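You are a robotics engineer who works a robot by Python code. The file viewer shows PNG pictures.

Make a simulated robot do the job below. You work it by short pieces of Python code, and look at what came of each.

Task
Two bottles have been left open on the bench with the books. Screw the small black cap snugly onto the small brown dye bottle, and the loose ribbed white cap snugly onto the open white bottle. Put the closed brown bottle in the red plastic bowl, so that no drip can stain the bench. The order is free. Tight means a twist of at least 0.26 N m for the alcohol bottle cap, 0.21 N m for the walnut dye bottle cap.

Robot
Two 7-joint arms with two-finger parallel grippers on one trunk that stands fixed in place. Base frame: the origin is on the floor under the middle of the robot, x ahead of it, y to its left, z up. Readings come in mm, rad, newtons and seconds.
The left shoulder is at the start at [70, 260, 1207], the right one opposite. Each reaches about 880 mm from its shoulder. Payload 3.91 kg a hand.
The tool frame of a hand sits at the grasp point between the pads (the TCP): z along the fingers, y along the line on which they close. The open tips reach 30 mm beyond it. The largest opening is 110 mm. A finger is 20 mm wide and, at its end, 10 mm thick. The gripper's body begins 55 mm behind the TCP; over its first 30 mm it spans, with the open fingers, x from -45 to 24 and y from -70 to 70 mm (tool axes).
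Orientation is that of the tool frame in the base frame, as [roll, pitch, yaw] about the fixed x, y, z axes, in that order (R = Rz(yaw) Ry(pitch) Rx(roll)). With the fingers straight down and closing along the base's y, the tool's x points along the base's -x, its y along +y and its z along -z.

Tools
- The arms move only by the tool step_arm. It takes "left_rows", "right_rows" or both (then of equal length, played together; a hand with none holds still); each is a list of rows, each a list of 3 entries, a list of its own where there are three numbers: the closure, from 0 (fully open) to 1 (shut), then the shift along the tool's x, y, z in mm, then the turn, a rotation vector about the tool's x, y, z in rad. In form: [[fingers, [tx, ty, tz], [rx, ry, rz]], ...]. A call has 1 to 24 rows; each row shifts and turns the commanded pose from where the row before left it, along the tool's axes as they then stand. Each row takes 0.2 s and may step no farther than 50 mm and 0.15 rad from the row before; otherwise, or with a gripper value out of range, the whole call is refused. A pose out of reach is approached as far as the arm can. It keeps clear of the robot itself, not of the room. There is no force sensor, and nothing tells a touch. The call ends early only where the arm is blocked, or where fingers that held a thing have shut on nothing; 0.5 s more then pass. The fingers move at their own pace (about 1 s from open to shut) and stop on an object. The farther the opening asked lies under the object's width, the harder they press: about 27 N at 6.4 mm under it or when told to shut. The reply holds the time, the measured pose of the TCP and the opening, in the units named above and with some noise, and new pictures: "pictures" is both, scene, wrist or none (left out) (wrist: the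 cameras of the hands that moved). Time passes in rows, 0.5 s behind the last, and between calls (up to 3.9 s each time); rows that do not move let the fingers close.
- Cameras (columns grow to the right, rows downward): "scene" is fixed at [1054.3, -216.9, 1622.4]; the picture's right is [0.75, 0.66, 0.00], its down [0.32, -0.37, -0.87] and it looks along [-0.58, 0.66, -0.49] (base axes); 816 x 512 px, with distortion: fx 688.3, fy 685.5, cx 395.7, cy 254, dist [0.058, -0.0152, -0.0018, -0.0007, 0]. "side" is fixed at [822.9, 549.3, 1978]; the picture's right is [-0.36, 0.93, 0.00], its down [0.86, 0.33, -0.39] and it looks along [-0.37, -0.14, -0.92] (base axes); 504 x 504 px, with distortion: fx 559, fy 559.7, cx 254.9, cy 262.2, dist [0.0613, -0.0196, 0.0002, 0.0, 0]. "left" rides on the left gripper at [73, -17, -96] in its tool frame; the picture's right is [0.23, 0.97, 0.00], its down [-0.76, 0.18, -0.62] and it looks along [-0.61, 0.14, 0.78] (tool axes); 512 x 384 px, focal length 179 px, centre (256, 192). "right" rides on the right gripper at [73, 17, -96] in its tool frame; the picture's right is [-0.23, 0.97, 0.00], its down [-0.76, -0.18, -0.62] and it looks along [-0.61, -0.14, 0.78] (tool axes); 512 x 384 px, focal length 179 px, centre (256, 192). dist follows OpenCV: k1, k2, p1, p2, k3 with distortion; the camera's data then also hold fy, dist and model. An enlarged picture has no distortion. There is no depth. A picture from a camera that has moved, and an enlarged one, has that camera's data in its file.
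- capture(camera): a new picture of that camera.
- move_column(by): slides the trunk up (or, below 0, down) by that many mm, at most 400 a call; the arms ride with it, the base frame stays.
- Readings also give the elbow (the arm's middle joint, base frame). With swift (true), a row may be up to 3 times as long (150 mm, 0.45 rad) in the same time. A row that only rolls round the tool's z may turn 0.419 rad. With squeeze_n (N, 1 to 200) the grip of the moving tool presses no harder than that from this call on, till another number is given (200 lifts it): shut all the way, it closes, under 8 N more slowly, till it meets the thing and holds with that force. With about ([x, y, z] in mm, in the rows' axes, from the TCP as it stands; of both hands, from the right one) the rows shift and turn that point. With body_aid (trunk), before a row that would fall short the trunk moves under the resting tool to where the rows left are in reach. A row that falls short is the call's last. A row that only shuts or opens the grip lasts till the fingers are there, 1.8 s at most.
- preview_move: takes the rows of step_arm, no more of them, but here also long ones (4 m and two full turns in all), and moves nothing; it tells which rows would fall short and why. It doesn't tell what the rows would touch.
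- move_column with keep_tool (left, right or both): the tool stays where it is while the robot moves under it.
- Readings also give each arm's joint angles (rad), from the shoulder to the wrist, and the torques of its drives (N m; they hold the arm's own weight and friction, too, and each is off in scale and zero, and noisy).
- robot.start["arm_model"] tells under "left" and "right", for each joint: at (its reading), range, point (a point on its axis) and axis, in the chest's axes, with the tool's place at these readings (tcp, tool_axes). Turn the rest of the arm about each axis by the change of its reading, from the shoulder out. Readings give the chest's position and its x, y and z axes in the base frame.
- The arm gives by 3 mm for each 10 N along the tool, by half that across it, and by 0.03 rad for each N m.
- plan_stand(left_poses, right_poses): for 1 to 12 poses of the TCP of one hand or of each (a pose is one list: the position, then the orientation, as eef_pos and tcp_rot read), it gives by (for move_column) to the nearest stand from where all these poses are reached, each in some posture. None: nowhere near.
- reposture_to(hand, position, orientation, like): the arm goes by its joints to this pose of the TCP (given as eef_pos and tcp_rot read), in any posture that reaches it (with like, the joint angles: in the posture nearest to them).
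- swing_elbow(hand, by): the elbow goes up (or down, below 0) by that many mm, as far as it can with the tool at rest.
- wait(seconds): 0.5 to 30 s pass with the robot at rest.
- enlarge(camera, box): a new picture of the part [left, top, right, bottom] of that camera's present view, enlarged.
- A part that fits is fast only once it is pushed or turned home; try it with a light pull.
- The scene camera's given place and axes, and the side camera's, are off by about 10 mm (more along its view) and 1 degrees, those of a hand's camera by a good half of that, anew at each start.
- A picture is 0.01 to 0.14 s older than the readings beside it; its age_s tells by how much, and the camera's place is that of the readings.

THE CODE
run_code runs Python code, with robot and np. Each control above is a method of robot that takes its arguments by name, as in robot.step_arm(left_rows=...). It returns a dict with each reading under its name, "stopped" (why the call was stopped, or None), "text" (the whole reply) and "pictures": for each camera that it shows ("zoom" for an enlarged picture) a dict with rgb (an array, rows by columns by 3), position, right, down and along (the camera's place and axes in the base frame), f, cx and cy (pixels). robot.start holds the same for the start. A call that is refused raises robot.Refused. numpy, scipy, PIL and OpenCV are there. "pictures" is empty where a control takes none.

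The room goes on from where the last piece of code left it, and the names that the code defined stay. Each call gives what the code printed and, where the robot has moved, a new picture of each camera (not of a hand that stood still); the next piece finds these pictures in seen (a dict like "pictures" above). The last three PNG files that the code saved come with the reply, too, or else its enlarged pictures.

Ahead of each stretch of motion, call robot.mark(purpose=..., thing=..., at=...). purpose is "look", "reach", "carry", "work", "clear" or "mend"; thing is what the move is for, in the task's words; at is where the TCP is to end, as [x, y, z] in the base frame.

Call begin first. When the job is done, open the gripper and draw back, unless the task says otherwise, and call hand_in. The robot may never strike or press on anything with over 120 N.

Request:
begin()

```text
The code runs in /workdir/runs/start0.
time_s: 0.0
left_eef_pos: [410.9, 429.4, 1236.7]
left_tcp_rot: [3.14, 0.0, -3.141]
left_gripper_width: 110.1
left_joint angles: [-0.188, 2.499, 0.36, 1.892, -1.232, 0.859, 2.318]
left_joint torques: [12.84, 12.17, 5.17, -6.54, -0.02, -0.09, 0.08]
left_elbow: [152.3, 477.7, 1508.6]
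right_eef_pos: [384.0, 35.3, 1274.7]
right_tcp_rot: [-3.141, -0.001, -3.141]
right_gripper_width: 110.0
right_joint angles: [2.613, -0.072, -1.817, 1.597, -1.161, 1.026, -2.953]
right_joint torques: [17.33, 8.14, 6.38, -3.65, 0.09, 0.02, -0.16]
right_elbow: [265.3, -203.0, 1526.6]
trunk travel left (down, up): [-717.0, 223.0]
chest position: [1.4, 0.6, 1206.3]
chest axes: [[1.0, 0.0, -0.0001], [0.0, 1.0, -0.0002], [0.0001, 0.0002, 1.0]]
at 0 s; pictures: scene, right, left, side
```

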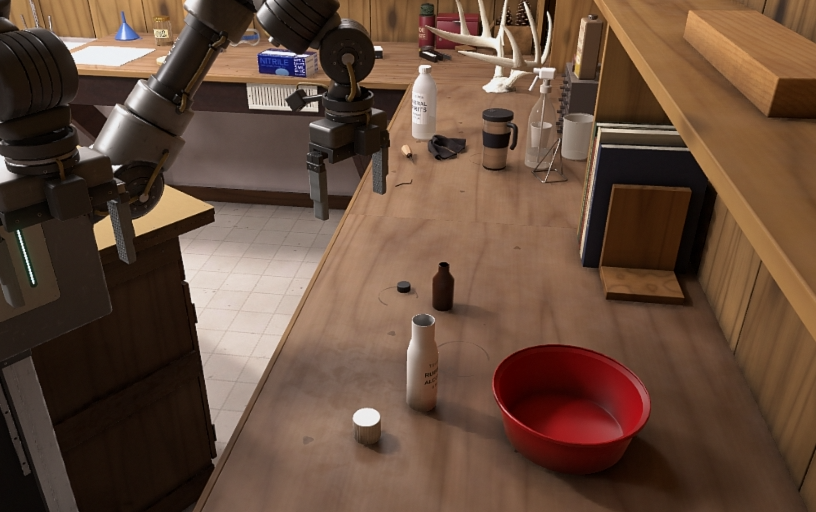

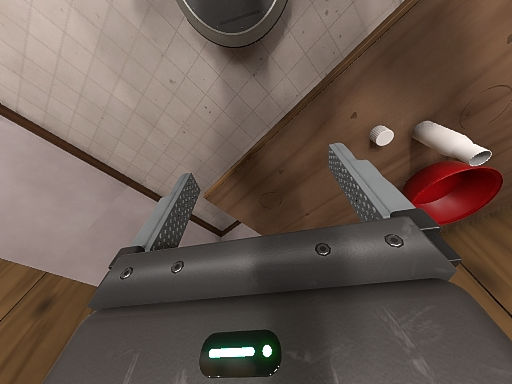

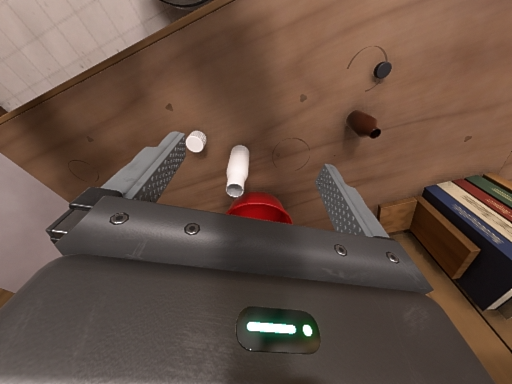

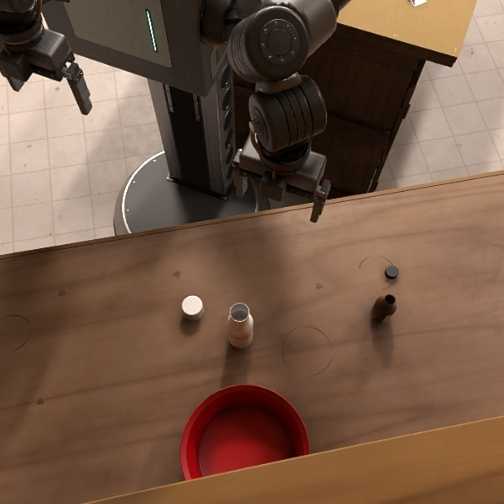

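```python
import json
print(robot.start.keys())
print(robot.start['arm_model'])
for k,v in robot.start['pictures'].items():
    print(k,{a:b for a,b in v.items() if a!='rgb'})
from PIL import Image
Z={}
Z['sc1']=robot.enlarge(camera='scene',box=[330,290,490,460])['pictures']['zoom']
Z['sc2']=robot.enlarge(camera='scene',box=[370,240,490,330])['pictures']['zoom']
Z['sd1']=robot.enlarge(camera='side',box=[165,270,275,370])['pictures']['zoom']
for k,v in Z.items():
    print(k,v['rgb'].shape,{a:b for a,b in v.items() if a!='rgb'})
```

```text
dict_keys(['stopped', 'text', 'time_s', 'left_eef_pos', 'left_tcp_rot', 'left_gripper_width', 'left_joint angles', 'left_joint torques', 'left_elbow', 'right_eef_pos', 'right_tcp_rot', 'right_gripper_width', 'right_joint angles', 'right_joint torques', 'right_elbow', 'trunk travel left (down, up)', 'chest position', 'chest axes', 'pictures', 'arm_model'])
{'left': {'at': [-0.1878, 2.49879, 0.36024, 1.89211, -1.23238, 0.85783, 2.31832], 'range': [[-1.15192, 2.96706], [-0.40143, 2.56563], [-2.56563, 2.56563], [0.03491, 2.51327], [-1.46608, 1.46608], [-2.00713, 2.00713], [-3.00197, 3.00197]], 'point': [[69.8, 187.5, 0.1], [69.8, 259.9, 0.1], [86.8, 327.9, 89.4], [156.1, 477.9, 298.8], [370.1, 386.8, 271.8], [409.9, 429.8, 221.1], [410.0, 429.8, 166.1]], 'axis': [[0.0, -1.0, -0.0002], [0.9824, 0.0, -0.1866], [-0.1493, -0.5993, -0.7865], [0.2416, 0.7491, -0.6168], [-0.4444, -0.4796, -0.7566], [-0.7334, 0.6798, 0.0], [-0.0002, -0.0002, 1.0]], 'slides': [False, False, False, False, False, False, False], 'tcp': [410.0, 429.8, 31.1], 'tool_axes': [[-1.0, 0.0, -0.0002], [0.0, 1.0, 0.0002], [0.0002, 0.0002, -1.0]]}, 'right': {'at': [2.61206, -0.07156, -1.81741, 1.5975, -1.16152, 1.02625, -2.95345], 'range': [[-1.15192, 2.96706], [-0.40143, 2.56563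], [-2.56563, 2.56563], [0.03491, 2.51327], [-1.46608, 1.46608], [-2.00713, 2.00713], [-3.00197, 3.00197]], 'point': [[69.8, -188.0, 0.0], [69.8, -260.4, 0.0], [127.0, -252.3, 97.8], [265.9, -203.4, 320.1], [319.3, 23.5, 298.9], [384.5, 36.0, 258.8], [384.5, 36.0, 203.8]], 'axis': [[0.0, -1.0, -0.0002], [0.8631, 0.0001, -0.505], [0.5037, 0.0713, 0.8609], [-0.8458, 0.2434, 0.4747], [0.5082, 0.097, 0.8557], [-0.1878, 0.9822, 0.0002], [0.0007, 0.0003, -1.0]], 'slides': [False, False, False, False, False, False, False], 'tcp': [384.6, 36.1, 68.8], 'tool_axes': [[-1.0, -0.0007, -0.0007], [-0.0007, 1.0, 0.0003], [0.0007, 0.0003, -1.0]]}}
scene {'position': array([1054.3, -216.9, 1622.4]), 'right': array([0.7513, 0.6599, 0.    ]), 'down': array([ 0.3212, -0.3657, -0.8736]), 'along': array([-0.5765,  0.6564, -0.4867]), 'f': 688.3, 'cx': 395.7, 'cy': 254.0, 'fy': 685.5, 'dist': array([ 0.058 , -0.0152, -0.0018, -0.0007,  0.    ]), 'model': 'radial', 'age_s': 0.099}
right {'position': array([ 313. ,   52.4, 1370.5]), 'right': array([0.2275, 0.9738, 0.0013]), 'down': array([ 0.7606, -0.1785,  0.6243]), 'along': array([ 0.6081, -0.1411, -0.7812]), 'f': 178.6, 'cx': 256.0, 'cy': 192.0, 'age_s': 0.031}
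left {'position': array([ 338. ,  413.4, 1332.6]), 'right': array([-2.260e-01,  9.741e-01,  9.000e-04]), 'down': array([0.7617, 0.1763, 0.6234]), 'along': array([ 0.6072,  0.1416, -0.7818]), 'f': 178.6, 'cx': 256.0, 'cy': 192.0, 'age_s': 0.018}
side {'position': array([ 822.9,  549.3, 1978. ]), 'right': array([-0.3605,  0.9328,  0.    ]), 'down': array([ 0.857 ,  0.3312, -0.3948]), 'along': array([-0.3682, -0.1423, -0.9188]), 'f': 559.0, 'cx': 254.9, 'cy': 262.2, 'fy': 559.7, 'dist': array([ 0.0613, -0.0196,  0.0002,  0.    ,  0.    ]), 'model': 'radial', 'age_s': 0.06}
sc1 (510, 816, 3) {'position': array([1054.3, -216.9, 1622.4]), 'right': array([0.7513, 0.6599, 0.    ]), 'down': array([ 0.3212, -0.3657, -0.8736]), 'along': array([-0.5765,  0.6564, -0.4867]), 'f': 2064.9, 'cx': 365.0, 'cy': -108.6, 'age_s': 0.099}
sc2 (510, 816, 3) {'position': array([1054.3, -216.9, 1622.4]), 'right': array([0.7513, 0.6599, 0.    ]), 'down': array([ 0.3212, -0.3657, -0.8736]), 'along': array([-0.5765,  0.6564, -0.4867]), 'f': 3884.1, 'cx': 214.7, 'cy': 79.3, 'age_s': 0.099}
sd1 (504, 504, 3) {'position': array([ 822.9,  549.3, 1978. ]), 'right': array([-0.3605,  0.9328,  0.    ]), 'down': array([ 0.857 ,  0.3312, -0.3948]), 'along': array([-0.3682, -0.1423, -0.9188]), 'f': 2564.4, 'cx': 411.8, 'cy': -12.1, 'age_s': 0.06}
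at 0 s; pictures: 002_zoom.png, 003_zoom.png, 004_zoom.png
```

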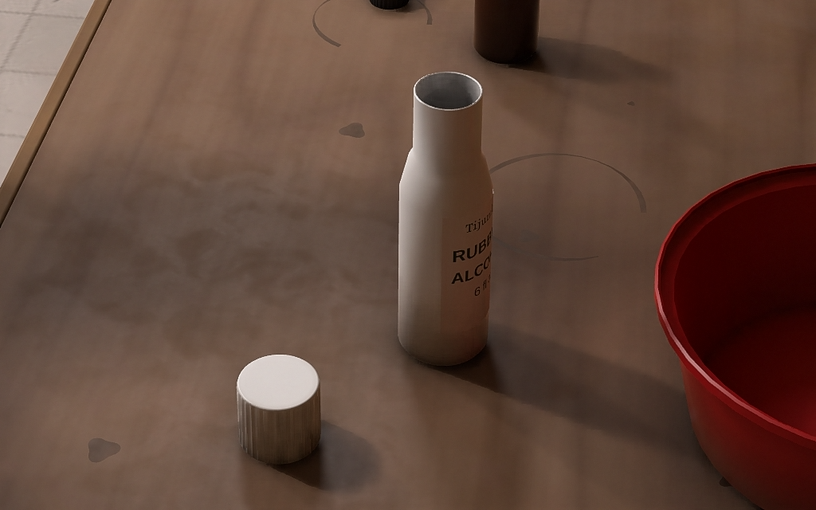

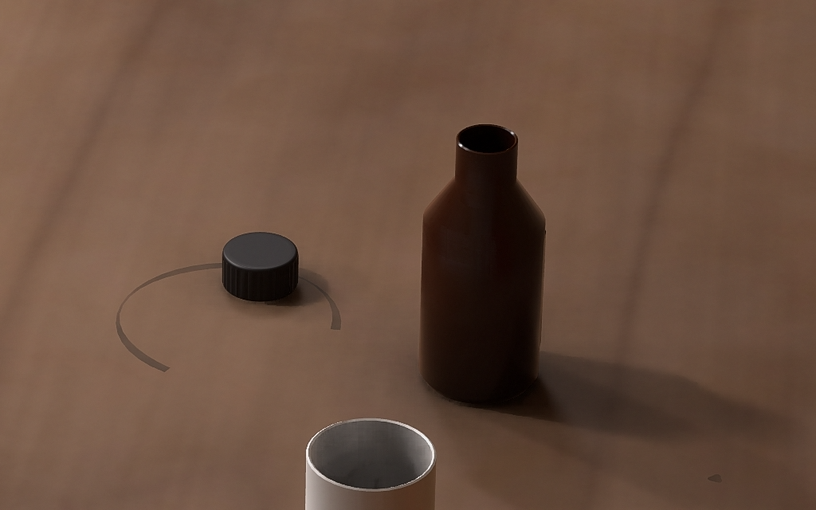

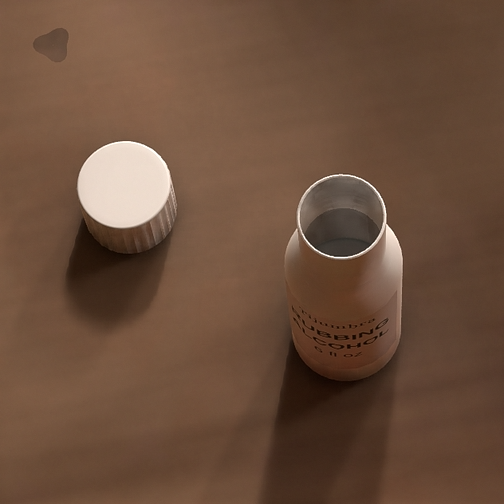

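```python
Z['sd2']=robot.enlarge(camera='side',box=[345,250,429,334])['pictures']['zoom']
Z['l1']=robot.enlarge(camera='left',box=[170,122,275,202])['pictures']['zoom']
Z['l2']=robot.enlarge(camera='left',box=[305,52,430,147])['pictures']['zoom']
for k,v in Z.items():
    print(k,v['rgb'].shape,{a:b for a,b in v.items() if a!='rgb'})
```

```text
sc1 (510, 816, 3) {'position': array([1054.3, -216.9, 1622.4]), 'right': array([0.7513, 0.6599, 0.    ]), 'down': array([ 0.3212, -0.3657, -0.8736]), 'along': array([-0.5765,  0.6564, -0.4867]), 'f': 2064.9, 'cx': 365.0, 'cy': -108.6, 'age_s': 0.099}
sc2 (510, 816, 3) {'position': array([1054.3, -216.9, 1622.4]), 'right': array([0.7513, 0.6599, 0.    ]), 'down': array([ 0.3212, -0.3657, -0.8736]), 'along': array([-0.5765,  0.6564, -0.4867]), 'f': 3884.1, 'cx': 214.7, 'cy': 79.3, 'age_s': 0.099}
sd1 (504, 504, 3) {'position': array([ 822.9,  549.3, 1978. ]), 'right': array([-0.3605,  0.9328,  0.    ]), 'down': array([ 0.857 ,  0.3312, -0.3948]), 'along': array([-0.3682, -0.1423, -0.9188]), 'f': 2564.4, 'cx': 411.8, 'cy': -12.1, 'age_s': 0.06}
sd2 (504, 504, 3) {'position': array([ 822.9,  549.3, 1978. ]), 'right': array([-0.3605,  0.9328,  0.    ]), 'down': array([ 0.857 ,  0.3312, -0.3948]), 'along': array([-0.3682, -0.1423, -0.9188]), 'f': 3366.3, 'cx': -540.1, 'cy': 73.3, 'age_s': 0.06}
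l1 (384, 512, 3) {'position': array([ 338. ,  413.4, 1332.6]), 'right': array([-2.260e-01,  9.741e-01,  9.000e-04]), 'down': array([0.7617, 0.1763, 0.6234]), 'along': array([ 0.6072,  0.1416, -0.7818]), 'f': 857.4, 'cx': 416.8, 'cy': 336.0, 'age_s': 0.018}
l2 (384, 512, 3) {'position': array([ 338. ,  413.4, 1332.6]), 'right': array([-2.260e-01,  9.741e-01,  9.000e-04]), 'down': array([0.7617, 0.1763, 0.6234]), 'along': array([ 0.6072,  0.1416, -0.7818]), 'f': 722.0, 'cx': -194.7, 'cy': 565.9, 'age_s': 0.018}
at 0 s; pictures: 005_zoom.png, 006_zoom.png, 007_zoom.png
```

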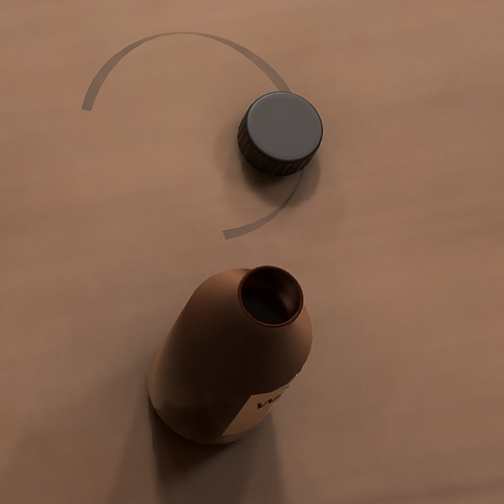

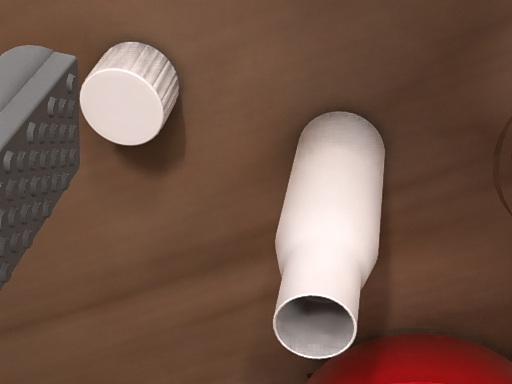

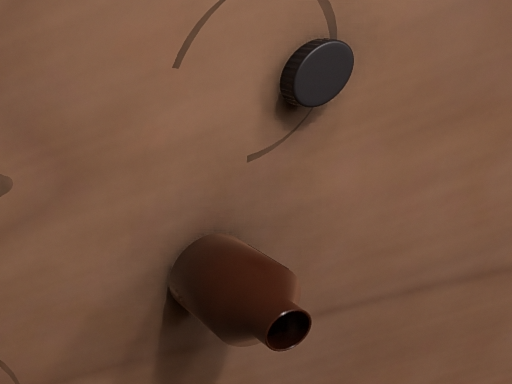

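```python
Z['r1']=robot.enlarge(camera='right',box=[360,95,505,200])['pictures']['zoom']
Z['scL']=robot.enlarge(camera='scene',box=[270,100,430,230])['pictures']['zoom']
Z['sdL']=robot.enlarge(camera='side',box=[220,115,345,235])['pictures']['zoom']
for k in ['r1','scL','sdL']:
    v=Z[k];print(k,v['rgb'].shape,{a:b for a,b in v.items() if a!='rgb'})
```

```text
r1 (384, 512, 3) {'position': array([ 313. ,   52.4, 1370.5]), 'right': array([0.2275, 0.9738, 0.0013]), 'down': array([ 0.7606, -0.1785,  0.6243]), 'along': array([ 0.6081, -0.1411, -0.7812]), 'f': 630.8, 'cx': -367.2, 'cy': 349.1, 'age_s': 0.031}
scL (510, 816, 3) {'position': array([1054.3, -216.9, 1622.4]), 'right': array([0.7513, 0.6599, 0.    ]), 'down': array([ 0.3212, -0.3657, -0.8736]), 'along': array([-0.5765,  0.6564, -0.4867]), 'f': 2701.4, 'cx': 586.7, 'cy': 604.2, 'age_s': 0.099}
sdL (504, 504, 3) {'position': array([ 822.9,  549.3, 1978. ]), 'right': array([-0.3605,  0.9328,  0.    ]), 'down': array([ 0.857 ,  0.3312, -0.3948]), 'along': array([-0.3682, -0.1423, -0.9188]), 'f': 2256.8, 'cx': 140.7, 'cy': 602.2, 'age_s': 0.06}
at 0 s; pictures: 008_zoom.png, 009_zoom.png, 010_zoom.png
```

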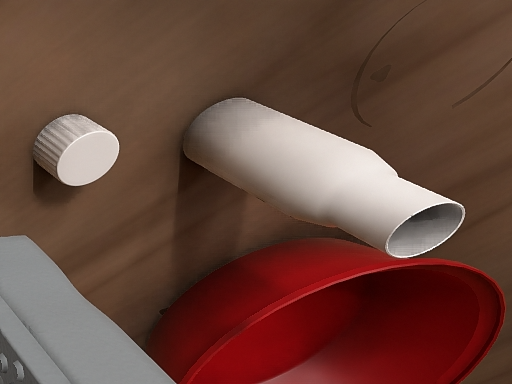

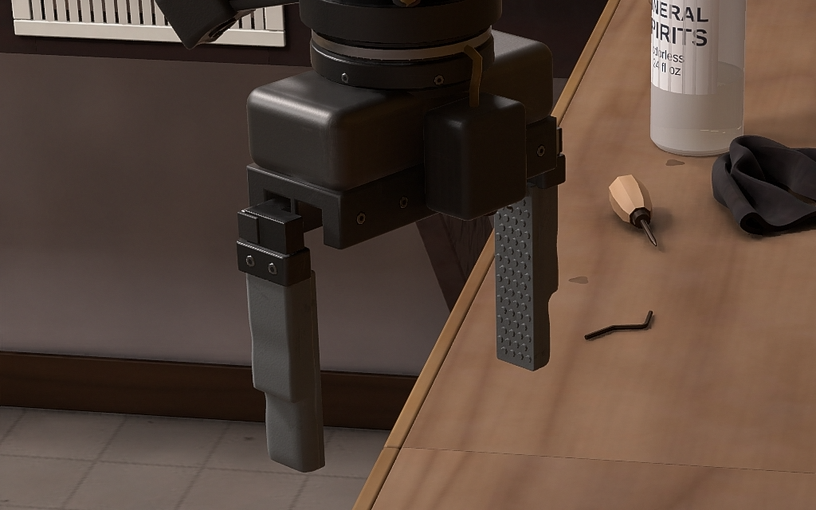

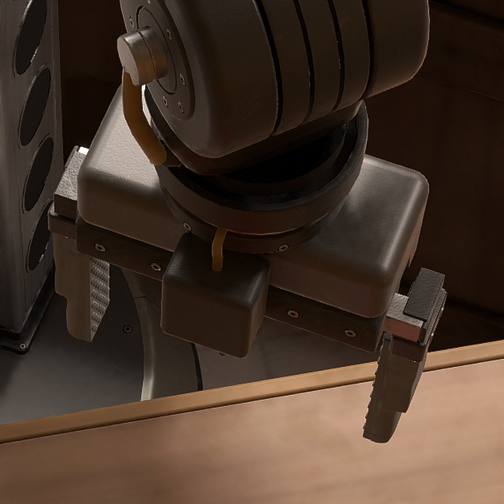

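```python
from scipy.spatial.transform import Rotation as Rot
from scipy.optimize import least_squares
import cv2
np.set_printoptions(precision=3,suppress=True,linewidth=160)
def ray(c,u,v):
    if 'dist' in c:
        K=np.array([[c['f'],0,c['cx']],[0,c['fy'],c['cy']],[0,0,1]])
        x,y=cv2.undistortPoints(np.array([[[u,v]]],float),K,np.array(c['dist']))[0,0]
    else:
        x,y=(u-c['cx'])/c['f'],(v-c['cy'])/c['f']
    d=x*c['right']+y*c['down']+c['along']
    return np.array(c['position'],float),d/np.linalg.norm(d)
def tri(obs):
    A=np.zeros((3,3));b=np.zeros(3);rs=[]
    for c,u,v in obs:
        p,d=ray(c,u,v);M=np.eye(3)-np.outer(d,d);A+=M;b+=M@p;rs.append((p,M))
    x=np.linalg.solve(A,b)
    return x,[M@(x-p) for p,M in rs]
def proj(c,X):
    d=np.array(X,float)-c['position'];z=d@c['along']
    return np.stack([c['cx']+c['f']*(d@c['right'])/z,c['cy']+c.get('fy',c['f'])*(d@c['down'])/z],-1)
def onz(c,u,v,z):
    p,d=ray(c,u,v);return p+d*(z-p[2])/d[2]
OBS={'wcap':[('sc1',278.5,381.5),('sd1',124.5,184.5),('l1',122,107),('r1',88.5,158.5)],
'wmouth':[('sc1',448.5,90.5),('sd1',342,216),('l1',315,326.5),('r1',426,230)],
'bcap':[('sc2',260.5,250),('sd2',284.5,126.5),('l2',324,73)],
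'bmouth':[('sc2',487.5,138.5),('sd2',271,296),('l2',288.5,330)],
'ringA':[('sc2',166,370),('sd2',87,110),('l2',176,68)],
'ringB':[('sc2',336,329),('sd2',224,235),('l2',247.5,159)],
'stain':[('sc1',352,130),('sd1',52,45)]}
for k,o in OBS.items():
    x,r=tri([(Z[a],u,v) for a,u,v in o]);print(k,x,[np.round(i,1) for i in r])
S=robot.start
def Rof(r): return Rot.from_euler('xyz',r).as_matrix()
pL=np.array(S['left_eef_pos']);RL=Rof(S['left_tcp_rot'])
for q in [(-10,-55,30),(-10,-65,30),(10,-65,30),(10,55,30),(-10,55,30),(-10,65,30)]:
    print(q,proj(Z['scL'],pL+RL@q),proj(Z['sdL'],pL+RL@q))
Z['scR']=robot.enlarge(camera='scene',box=[0,160,160,320])['pictures']['zoom']
Z['sdR']=robot.enlarge(camera='side',box=[0,15,110,125])['pictures']['zoom']
Z['scB']=robot.enlarge(camera='scene',box=[430,320,690,490])['pictures']['zoom']
pR=np.array(S['right_eef_pos']);RR=Rof(S['right_tcp_rot'])
for q in [(-10,-55,30),(-10,-65,30),(10,-65,30),(10,55,30),(-10,55,30),(-10,65,30)]:
    print(q,proj(Z['scR'],pR+RR@q),proj(Z['sdR'],pR+RR@q))
```

```text
wcap [539.025 312.622 951.095] [array([0.7, 3.6, 2.2]), array([-0.4,  2.8, -0.5]), array([ 5.6, -3.2,  3.6]), array([-5.9, -3.2, -5.3])]
wmouth [ 553.923  418.233 1069.191] [array([1.5, 3.9, 3.1]), array([-0.2,  0.6, -0. ]), array([ 4.4, -3.3,  3.4]), array([-5.7, -1.3, -6.4])]
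bcap [312.836 655.598 918.55 ] [array([1.7, 2.4, 1.1]), array([-2.2,  1.5,  1.2]), array([ 0.5, -3.8, -2.3])]
bmouth [407.518 658.022 998.454] [array([2.3, 2.8, 1.5]), array([-2. ,  0.4,  0.9]), array([-0.2, -3.2, -2.5])]
ringA [326.077 591.795 906.08 ] [array([1.7, 2.3, 0.9]), array([-1.7,  1.7,  0.9]), array([ 0. , -4. , -1.7])]
ringB [353.146 648.425 906.706] [array([1.8, 2.4, 1.1]), array([-2.2,  1.5,  1.1]), array([ 0.4, -4. , -2.2])]
stain [ 562.321  310.702 1114.324] [array([-15.2,  -6.9,   6.9]), array([15.2,  6.9, -6.9])]
(-10, -55, 30) [344.691 444.593] [ 94.144 351.721]
(-10, -65, 30) [324.249 453.943] [ 70.376 343.693]
(10, -65, 30) [285.12  437.693] [ 89.203 302.381]
(10, 55, 30) [513.642 335.75 ] [377.55  398.831]
(-10, 55, 30) [552.336 349.613] [360.801 441.786]
(-10, 65, 30) [569.776 341.635] [385.525 450.137]
(-10, -55, 30) [172.256 444.04 ] [ 96.865 373.14 ]
(-10, -65, 30) [140.03  457.132] [ 71.989 364.904]
(10, -65, 30) [112.323 434.244] [101.042 322.633]
(10, 55, 30) [460.181 296.385] [402.807 421.568]
(-10, 55, 30) [490.263 314.846] [375.676 465.45 ]
(-10, 65, 30) [516.224 304.3  ] [401.503 474.001]
at 0 s; pictures: 011_zoom.png, 012_zoom.png, 013_zoom.png
```

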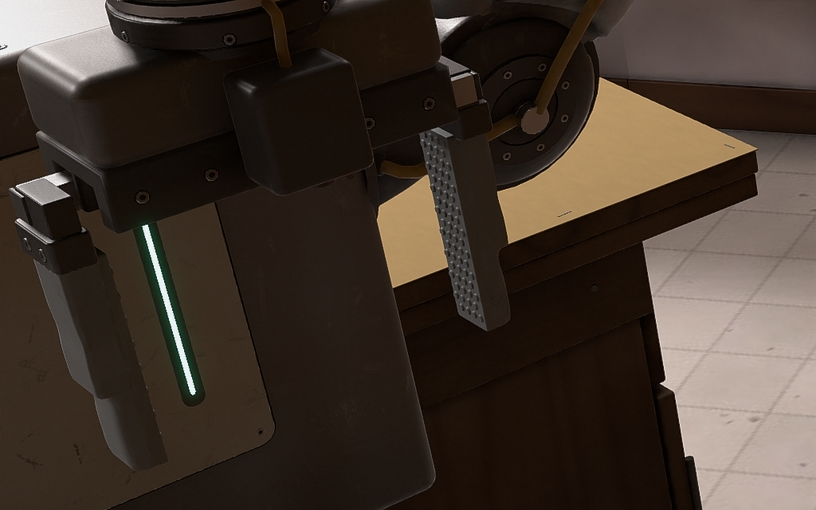

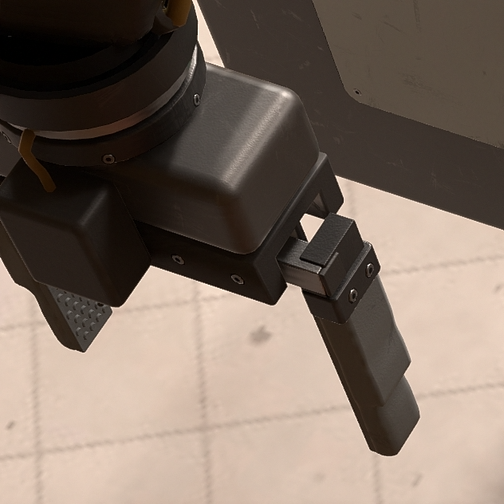

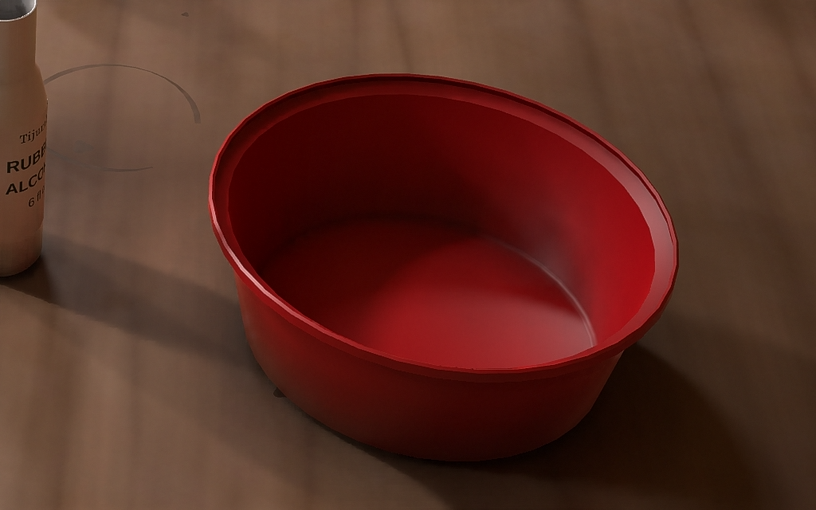

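```python
def zoom(name,cam,box):
    r=robot.enlarge(camera=cam,box=[int(round(b)) for b in box]);c=dict(r['pictures']['zoom']);c['cam']=cam;c['rd']={k:v for k,v in r.items() if k not in('pictures','text')};Z[name]=c;return c
for k in Z: Z[k]=dict(Z[k]);Z[k]['cam']={'sc':'scene','sd':'side'}.get(k[:2],{'l':'left','r':'right'}.get(k[0]))
def sheet(names,fn,cols=2,scale=1,gamma=1):
    ims=[Image.fromarray((255*(Z[n]['rgb']/255.)**gamma).astype(np.uint8)) for n in names]
    ims=[i.resize((int(i.width*scale),int(i.height*scale)),Image.BICUBIC) for i in ims]
    w=max(i.width for i in ims);h=max(i.height for i in ims)
    o=Image.new('RGB',(w*min(cols,len(ims)),h*((len(ims)+cols-1)//cols)))
    for j,i in enumerate(ims): o.paste(i,(w*(j%cols),h*(j//cols)))
    o.save(fn)
zoom('lfA','left',[85,120,235,240]);zoom('lfB','left',[280,150,430,270])
zoom('rfA','right',[90,165,240,285]);zoom('rfB','right',[290,135,440,258])
print(Z['lfA']['rd'])
sheet(['lfA','lfB'],'a.png',scale=2);sheet(['rfA','rfB'],'b.png',scale=2)
for q in [(10,-55,30),(-10,-55,30),(10,-65,30)]:
    print(q,proj(Z['lfA'],pL+RL@q),proj(Z['rfA'],pR+RR@q))
for q in [(10,55,30),(-10,55,30),(10,65,30)]:
    print(q,proj(Z['lfB'],pL+RL@q),proj(Z['rfB'],pR+RR@q))
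```

```text
{'stopped': None, '3.20 times; it has an f, cx and cy of its own': ''}
(10, -55, 30) [335.397  67.132] [325.184  10.832]
(-10, -55, 30) [336.721 141.724] [358.861  71.755]
(10, -65, 30) [290.035  57.583] [289.434  18.533]
(10, 55, 30) [153.192  64.133] [132.696  10.854]
(-10, 55, 30) [120.585 124.373] [132.006  84.78 ]
(10, 65, 30) [188.796  71.628] [177.302   1.245]
at 0 s; pictures: none, as the robot has not moved
```

View /workdir/runs/start0/a.png

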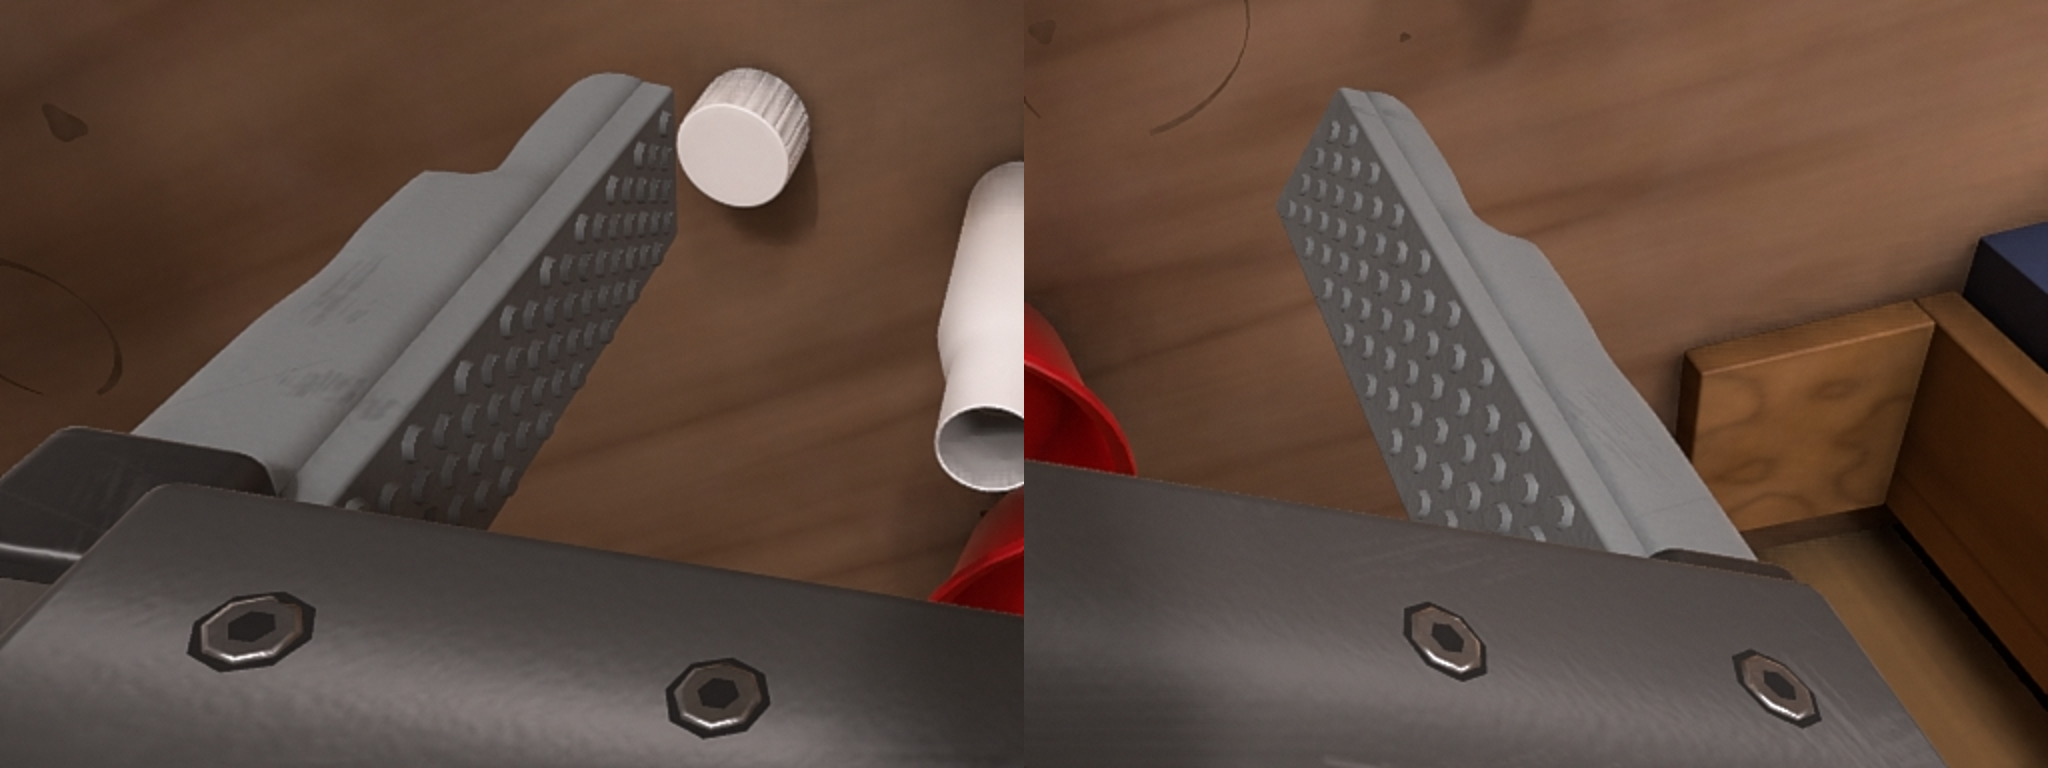

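View /workdir/runs/start0/b.png

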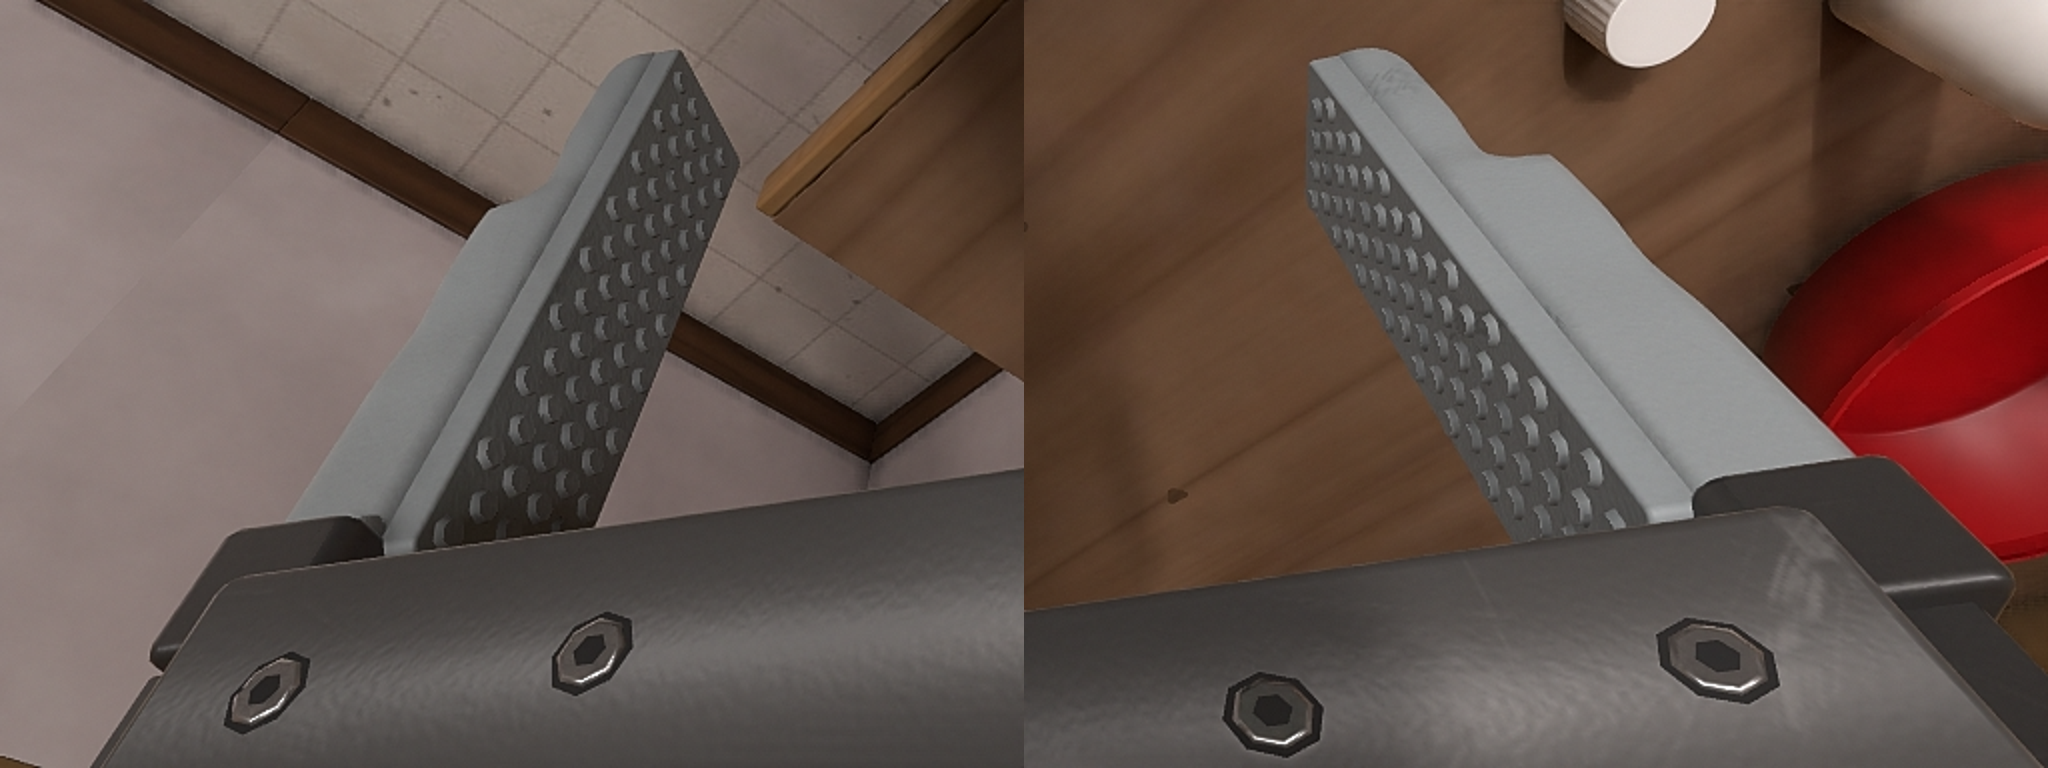

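```python
P0=S['pictures']
def projd(c,X):
    if 'dist' not in c: return proj(c,X)
    d=np.array(X,float)-c['position'];x=np.array([d@c['right'],d@c['down'],d@c['along']])
    K=np.array([[c['f'],0,c['cx']],[0,c['fy'],c['cy']],[0,0,1]])
    return cv2.projectPoints(x[None],np.zeros(3),np.zeros(3),K,np.array(c['dist']))[0].ravel()
st={'s1':onz(P0['side'],177,274,906),'s2':onz(P0['side'],319,286,906),'s3':onz(P0['side'],62,293,906),'s4':onz(P0['side'],40,401,906)}
names=[]
for k,X in st.items():
    for cam in ['scene','side','left','right']:
        u,v=projd(P0[cam],X);H,W=P0[cam]['rgb'].shape[:2]
        if 5<u<W-5 and 5<v<H-5:
            w,h=W/12,H/12
            u=np.clip(u,w,W-w);v=np.clip(v,h,H-h)
            c=zoom(k+cam,cam,[u-w,v-h,u+w,v+h]);names.append(k+cam)
            print(k+cam,X,proj(c,X))
tiles=[]
for n in names:
    c=Z[n];u,v=proj(c,st[n[:2]]);u,v=int(u),int(v)
    im=Image.fromarray(c['rgb']).crop((u-80,v-80,u+80,v+80)).resize((320,320),Image.BICUBIC)
    a=np.array(im).astype(float);a=np.clip((a-np.median(a,axis=(0,1)))*4+128,0,255).astype(np.uint8)
    cv2.putText(a,f'{n} {u-80},{v-80}',(4,16),0,0.5,(255,255,0),1);tiles.append(a)
while len(tiles)%4: tiles.append(np.zeros_like(tiles[0]))
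Image.fromarray(np.vstack([np.hstack(tiles[i:i+4]) for i in range(0,len(tiles),4)])).save('c.png')
```

```text
s1scene [476.039 242.7   906.   ] [410.262 254.614]
s1side [476.039 242.7   906.   ] [251.382 252.123]
s1left [476.039 242.7   906.   ] [256.592 193.637]
s1right [476.039 242.7   906.   ] [256.268 191.539]
s2scene [395.4   524.818 906.   ] [405.121 255.773]
s2side [395.4   524.818 906.   ] [252.514 252.137]
s2left [395.4   524.818 906.   ] [254.549 190.79 ]
s2right [395.4   524.818 906.   ] [455.907 187.517]
s3side [597.33   43.343 906.   ] [250.6   251.621]
s3left [597.33   43.343 906.   ] [253.916 189.382]
s3right [597.33   43.343 906.   ] [255.288 192.089]
s4side [800.505 110.646 906.   ] [239.21 252.14]
s4left [800.505 110.646 906.   ] [256.145 193.859]
s4right [800.505 110.646 906.   ] [257.943 193.907]
at 0 s; pictures: c.png
```

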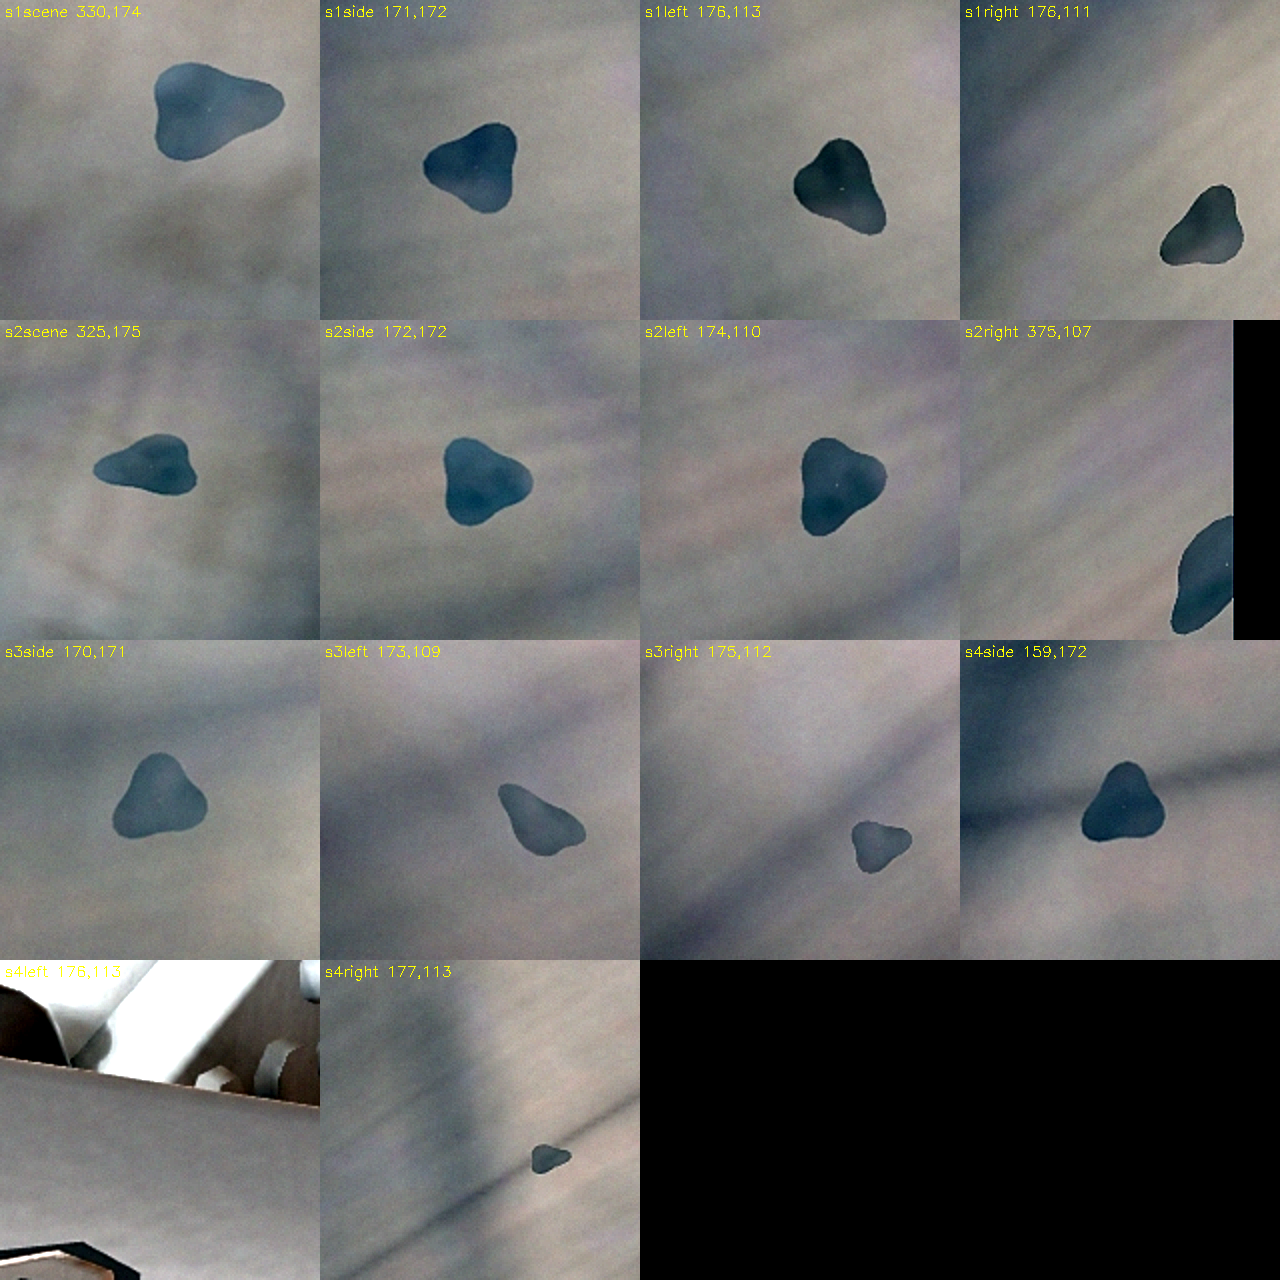

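View /workdir/runs/start0/c.png

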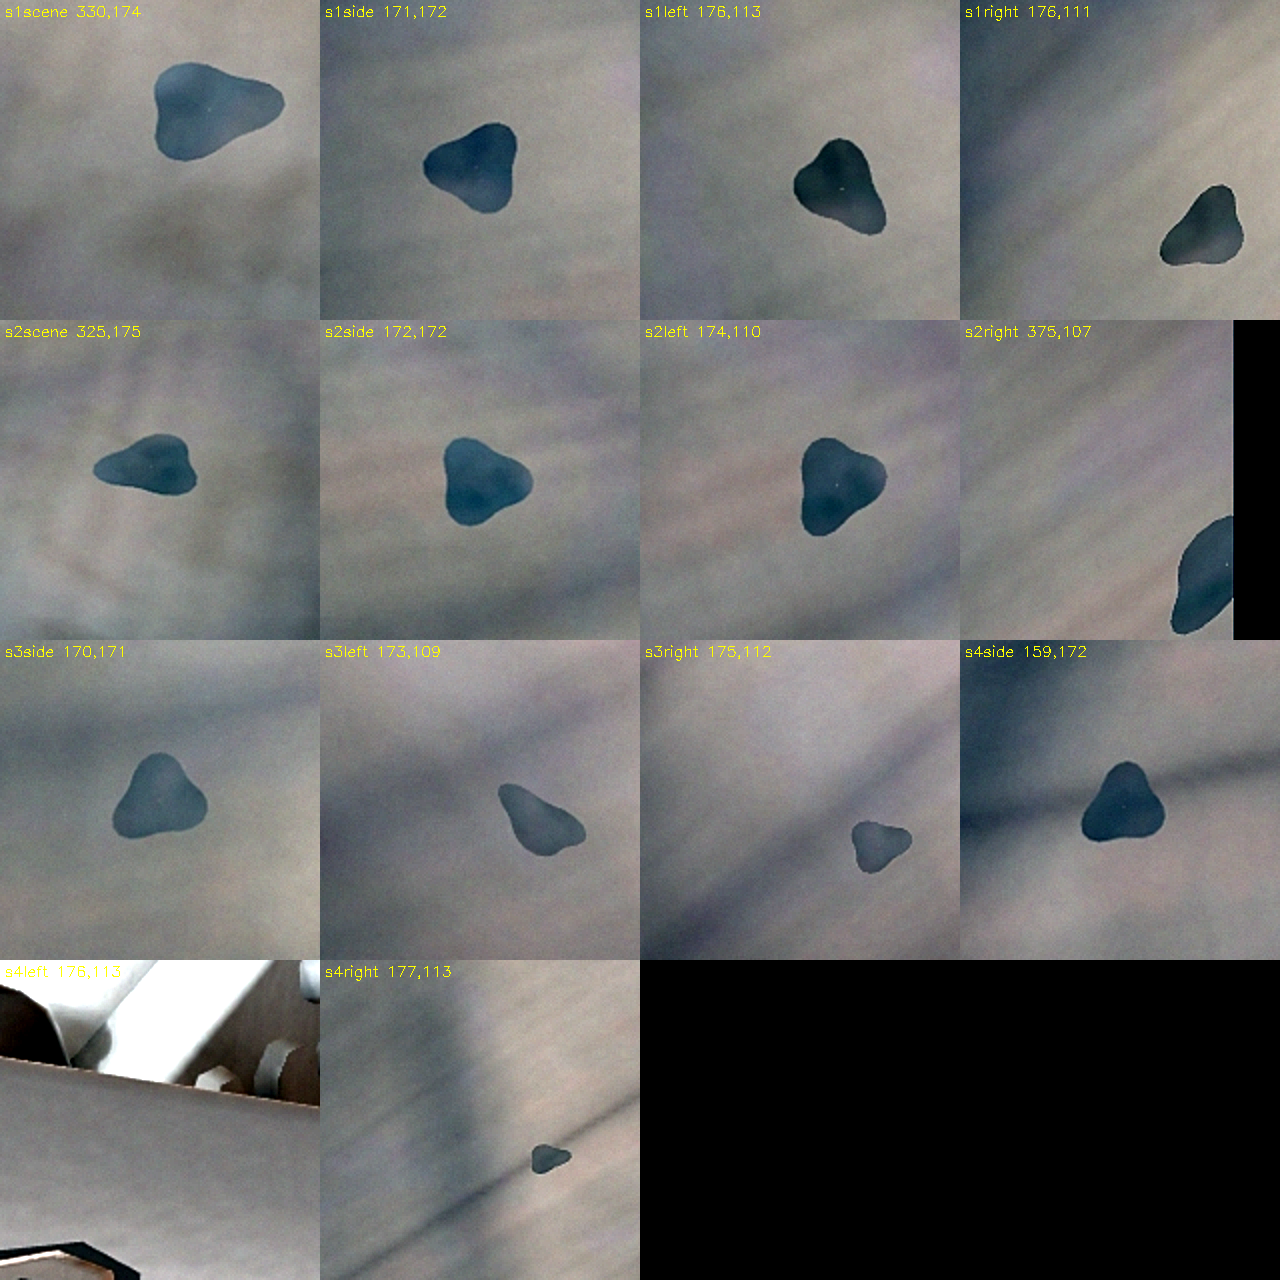

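```python
def camR(c): 
    M=np.stack([c['right'],c['down'],c['along']],1);U,_,Vt=np.linalg.svd(M);return U@Vt
CAMS=['scene','side','left','right']
CAL={k:np.zeros(6) for k in CAMS}
ST={0:S}   # readings per stop
CUR=0
for k in Z: Z[k]['st']=0
def pose(s,h): return np.array(ST[s][h+'_eef_pos'],float),Rof(ST[s][h+'_tcp_rot'])
HC={}
for h in ['left','right']:
    p,R=pose(0,h);c=P0[h];HC[h]=(R.T@(c['position']-p),R.T@camR(c));print(h,HC[h])
def zoom(name,cam,box):
    r=robot.enlarge(camera=cam,box=[int(round(b)) for b in box]);c=dict(r['pictures']['zoom']);c['cam']=cam;c['st']=CUR;Z[name]=c;return c
DP={}
def cpose(s,h,dp=None):
    p,R=pose(s,h);d=(DP if dp is None else dp).get((s,h),np.zeros(6))
    return p+d[:3],Rot.from_rotvec(d[3:]).as_matrix()@R
def cc(c,cal=None,dp=None):
    if isinstance(c,str): c=Z[c]
    cal=CAL if cal is None else cal
    k=c['cam'];d=cal[k]
    if k in HC:
        p,R=cpose(c['st'],k,dp);pc=p+R@HC[k][0];Rc=R@HC[k][1]
    else: pc=np.array(c['position']);Rc=camR(c)
    pc=pc+Rc@d[:3];Rc=Rc@Rot.from_rotvec(d[3:]).as_matrix()
    o=dict(c);o.update(position=pc,right=Rc[:,0],down=Rc[:,1],along=Rc[:,2]);return o
del OBS['stain']
OBS.update({'s1':[('s1scene',435,228.5),('s1side',249,256),('s1left',277,207),('s1right',300,227.5)],
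's2':[('s2scene',400.5,248),('s2side',253,252.5),('s2left',272.5,192),('s2right',508.5,229)],
's3':[('s3side',249.5,251.5),('s3left',283.5,200.5),('s3right',293.5,214)],
's4':[('s4side',240.5,255.5),('s4right',291,212)]})
BENCH=['s1','s2','s3','s4','ringA','ringB']
# tool-fixed observations: (image, hand, point or name, u, v, sigma px)
TO=[('scL','left',(-10,-55,30),324,465,3),('scL','left',(-10,-65,30),306,473,4),('scL','left',(10,-65,30),268,457,4),('scL','left',(10,55,30),497,358,2),('scL','left',(-10,55,30),533,371,2),('scL','left',(-10,65,30),549,364,4),
('sdL','left',(-10,-55,30),90,342,2),('sdL','left',(-10,-65,30),66,334,4),('sdL','left',(-10,55,30),362,436,2),('sdL','left',(-10,65,30),386,444,4),
('scR','right',(-10,-55,30),166,461,3),('scR','right',(-10,-65,30),136,472,4),('scR','right',(10,-65,30),108,450,4),('scR','right',(10,55,30),458,313,2),('scR','right',(-10,55,30),487,331,2),('scR','right',(-10,65,30),510,321,4),
('sdR','right',(-10,-55,30),83,352,2),('sdR','right',(-10,55,30),370,449,3),('sdR','right',(-10,65,30),394,457,4),
('lfA','left',('pad',1,-1),336,44,1),('lfA','left',('pad',-1,-1),338.5,117,1),('lfB','left',('pad',1,1),158.5,43.5,1),('lfB','left',('pad',-1,1),127,103.5,1),
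('rfA','right',('pad',1,-1),340,25,1),('rfA','right',('pad',-1,-1),370.5,81.5,1),('rfB','right',('pad',1,1),142.5,30.5,1),('rfB','right',('pad',-1,1),142,103.5,1),
('lfA','left',('scr',2,-1),125.5,315,1),('lfA','left',('scr',1,-1),358.5,348,1),('lfB','left',('scr',1,1),210.5,320,1),('lfB','left',('scr',2,1),376.5,343.5,1),
('rfA','right',('scr',2,-1),133.5,346,1),('rfA','right',('scr',1,-1),296,326.5,1),('rfB','right',('scr',1,1),124.5,356.5,1),('rfB','right',('scr',2,1),347,329.5,1)]
PT={}
def BA(verbose=True):
    global CAL,DP,ZB,TP
    keys=list(OBS);imgs=set([o[0] for k in keys for o in OBS[k]]+[t[0] for t in TO])
    ps=sorted(set([(Z[i]['st'],Z[i]['cam']) for i in imgs if Z[i]['cam'] in HC]+[(Z[t[0]]['st'],t[1]) for t in TO]))
    x0=np.concatenate([CAL[k] for k in CAMS]+[[906,10,55,30,18,28,52,-63]]+[tri([(cc(a),u,v) for a,u,v in OBS[k]])[0] for k in keys]+[np.zeros(6*len(ps))])
    def un(x):
        cal={k:x[6*i:6*i+6] for i,k in enumerate(CAMS)};pts={k:x[32+3*i:35+3*i] for i,k in enumerate(keys)}
        o=32+3*len(keys);dp={k:x[o+6*i:o+6*i+6] for i,k in enumerate(ps)};return cal,x[24],x[25:32],pts,dp
    def res(x,lab=None):
        cal,zb,tp,pts,dp=un(x);C={i:cc(i,cal,dp) for i in imgs};r=[]
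        def add(n,v):
            r.append(np.atleast_1d(v))
            if lab is not None: lab.append((n,np.atleast_1d(v)))
        for k in CAMS: add(k,cal[k]/(np.array([8,8,14,.012,.012,.012])*(0.6 if k in HC else 1)))
        for k in ps: add(k,dp[k]/np.array([.5,.5,.5,.0012,.0012,.0012]))
        add('pad',(tp[:3]-[10,55.2,30])/0.4);add('scr',(tp[3:]-[18,28,52,-63])/30)
        for k in keys:
            for a,u,v in OBS[k]: add((k,a),(proj(C[a],pts[k])-[u,v])/0.8)
            if k in BENCH: add((k,'z'),(pts[k][2]-zb)/0.1)
        for a,h,q,u,v,sg in TO:
            if q[0]=='pad': q=(tp[0]*q[1],(tp[1]-55+ST[Z[a]['st']][h+'_gripper_width']/2)*q[2],tp[2])
            elif q[0]=='scr': q=(tp[3],tp[3+q[1]]*q[2],tp[6])
            p,R=cpose(Z[a]['st'],h,dp);add((a,h),(proj(C[a],p+R@np.array(q,float))-[u,v])/sg)
        return np.concatenate(r)
    s=least_squares(res,x0,x_scale='jac');CAL,ZB,TP,pts,DP=un(s.x);PT.update(pts)
    sd=np.sqrt(np.diag(np.linalg.inv(s.jac.T@s.jac)));_,szb,_,sp,_=un(sd)
    if verbose:
        print('cost',2*s.cost,'dof',len(s.fun)-len(s.x),'ZB',ZB,szb,'TP',TP)
        for k in CAMS: print(k,CAL[k][:3],np.degrees(CAL[k][3:]))
        for k in keys: print(k,pts[k],sp[k])
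        lab=[];res(s.x,lab);print([(n,v) for n,v in lab if np.abs(v).max()>2])
BA()
```

```text
left (array([ 72.909, -15.804, -95.925]), array([[ 0.225, -0.762, -0.607],
       [ 0.974,  0.177,  0.14 ],
       [ 0.001, -0.623,  0.782]]))
right (array([ 71.086,  17.085, -95.739]), array([[-0.228, -0.76 , -0.609],
       [ 0.974, -0.179, -0.141],
       [-0.002, -0.625,  0.781]]))
cost 55.161915356132475 dof 111 ZB 919.3196581094802 0.9070680756584504 TP [  9.795  55.492  29.872  23.469  24.992  45.579 -63.461]
scene [ 0.04   1.746 -8.08 ] [0.495 0.347 0.14 ]
side [-5.468  2.035  8.99 ] [ 0.02   0.441 -0.393]
left [-0.251  4.004 -0.265] [-0.63  -0.26   0.026]
right [-2.573 -3.116 -3.025] [ 0.079 -0.083 -0.494]
wcap [539.696 314.906 952.696] [0.748 0.56  0.895]
wmouth [ 554.734  420.658 1071.111] [0.631 0.588 0.735]
bcap [320.767 654.132 931.824] [0.94 1.1  1.02]
bmouth [ 413.542  657.133 1009.199] [0.769 0.988 0.826]
ringA [333.605 591.214 919.301] [0.905 0.953 0.913]
ringB [360.211 647.404 919.333] [0.903 1.06  0.914]
s1 [482.67  252.12  919.351] [0.759 0.514 0.901]
s2 [400.294 527.865 919.312] [0.804 0.815 0.908]
s3 [600.879  58.146 919.3  ] [0.917 0.67  0.913]
s4 [799.588 125.845 919.322] [1.128 0.738 0.914]
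[(('rfB', 'right'), array([-0.917, -2.93 ]))]
at 0 s; pictures: none, as the robot has not moved
```

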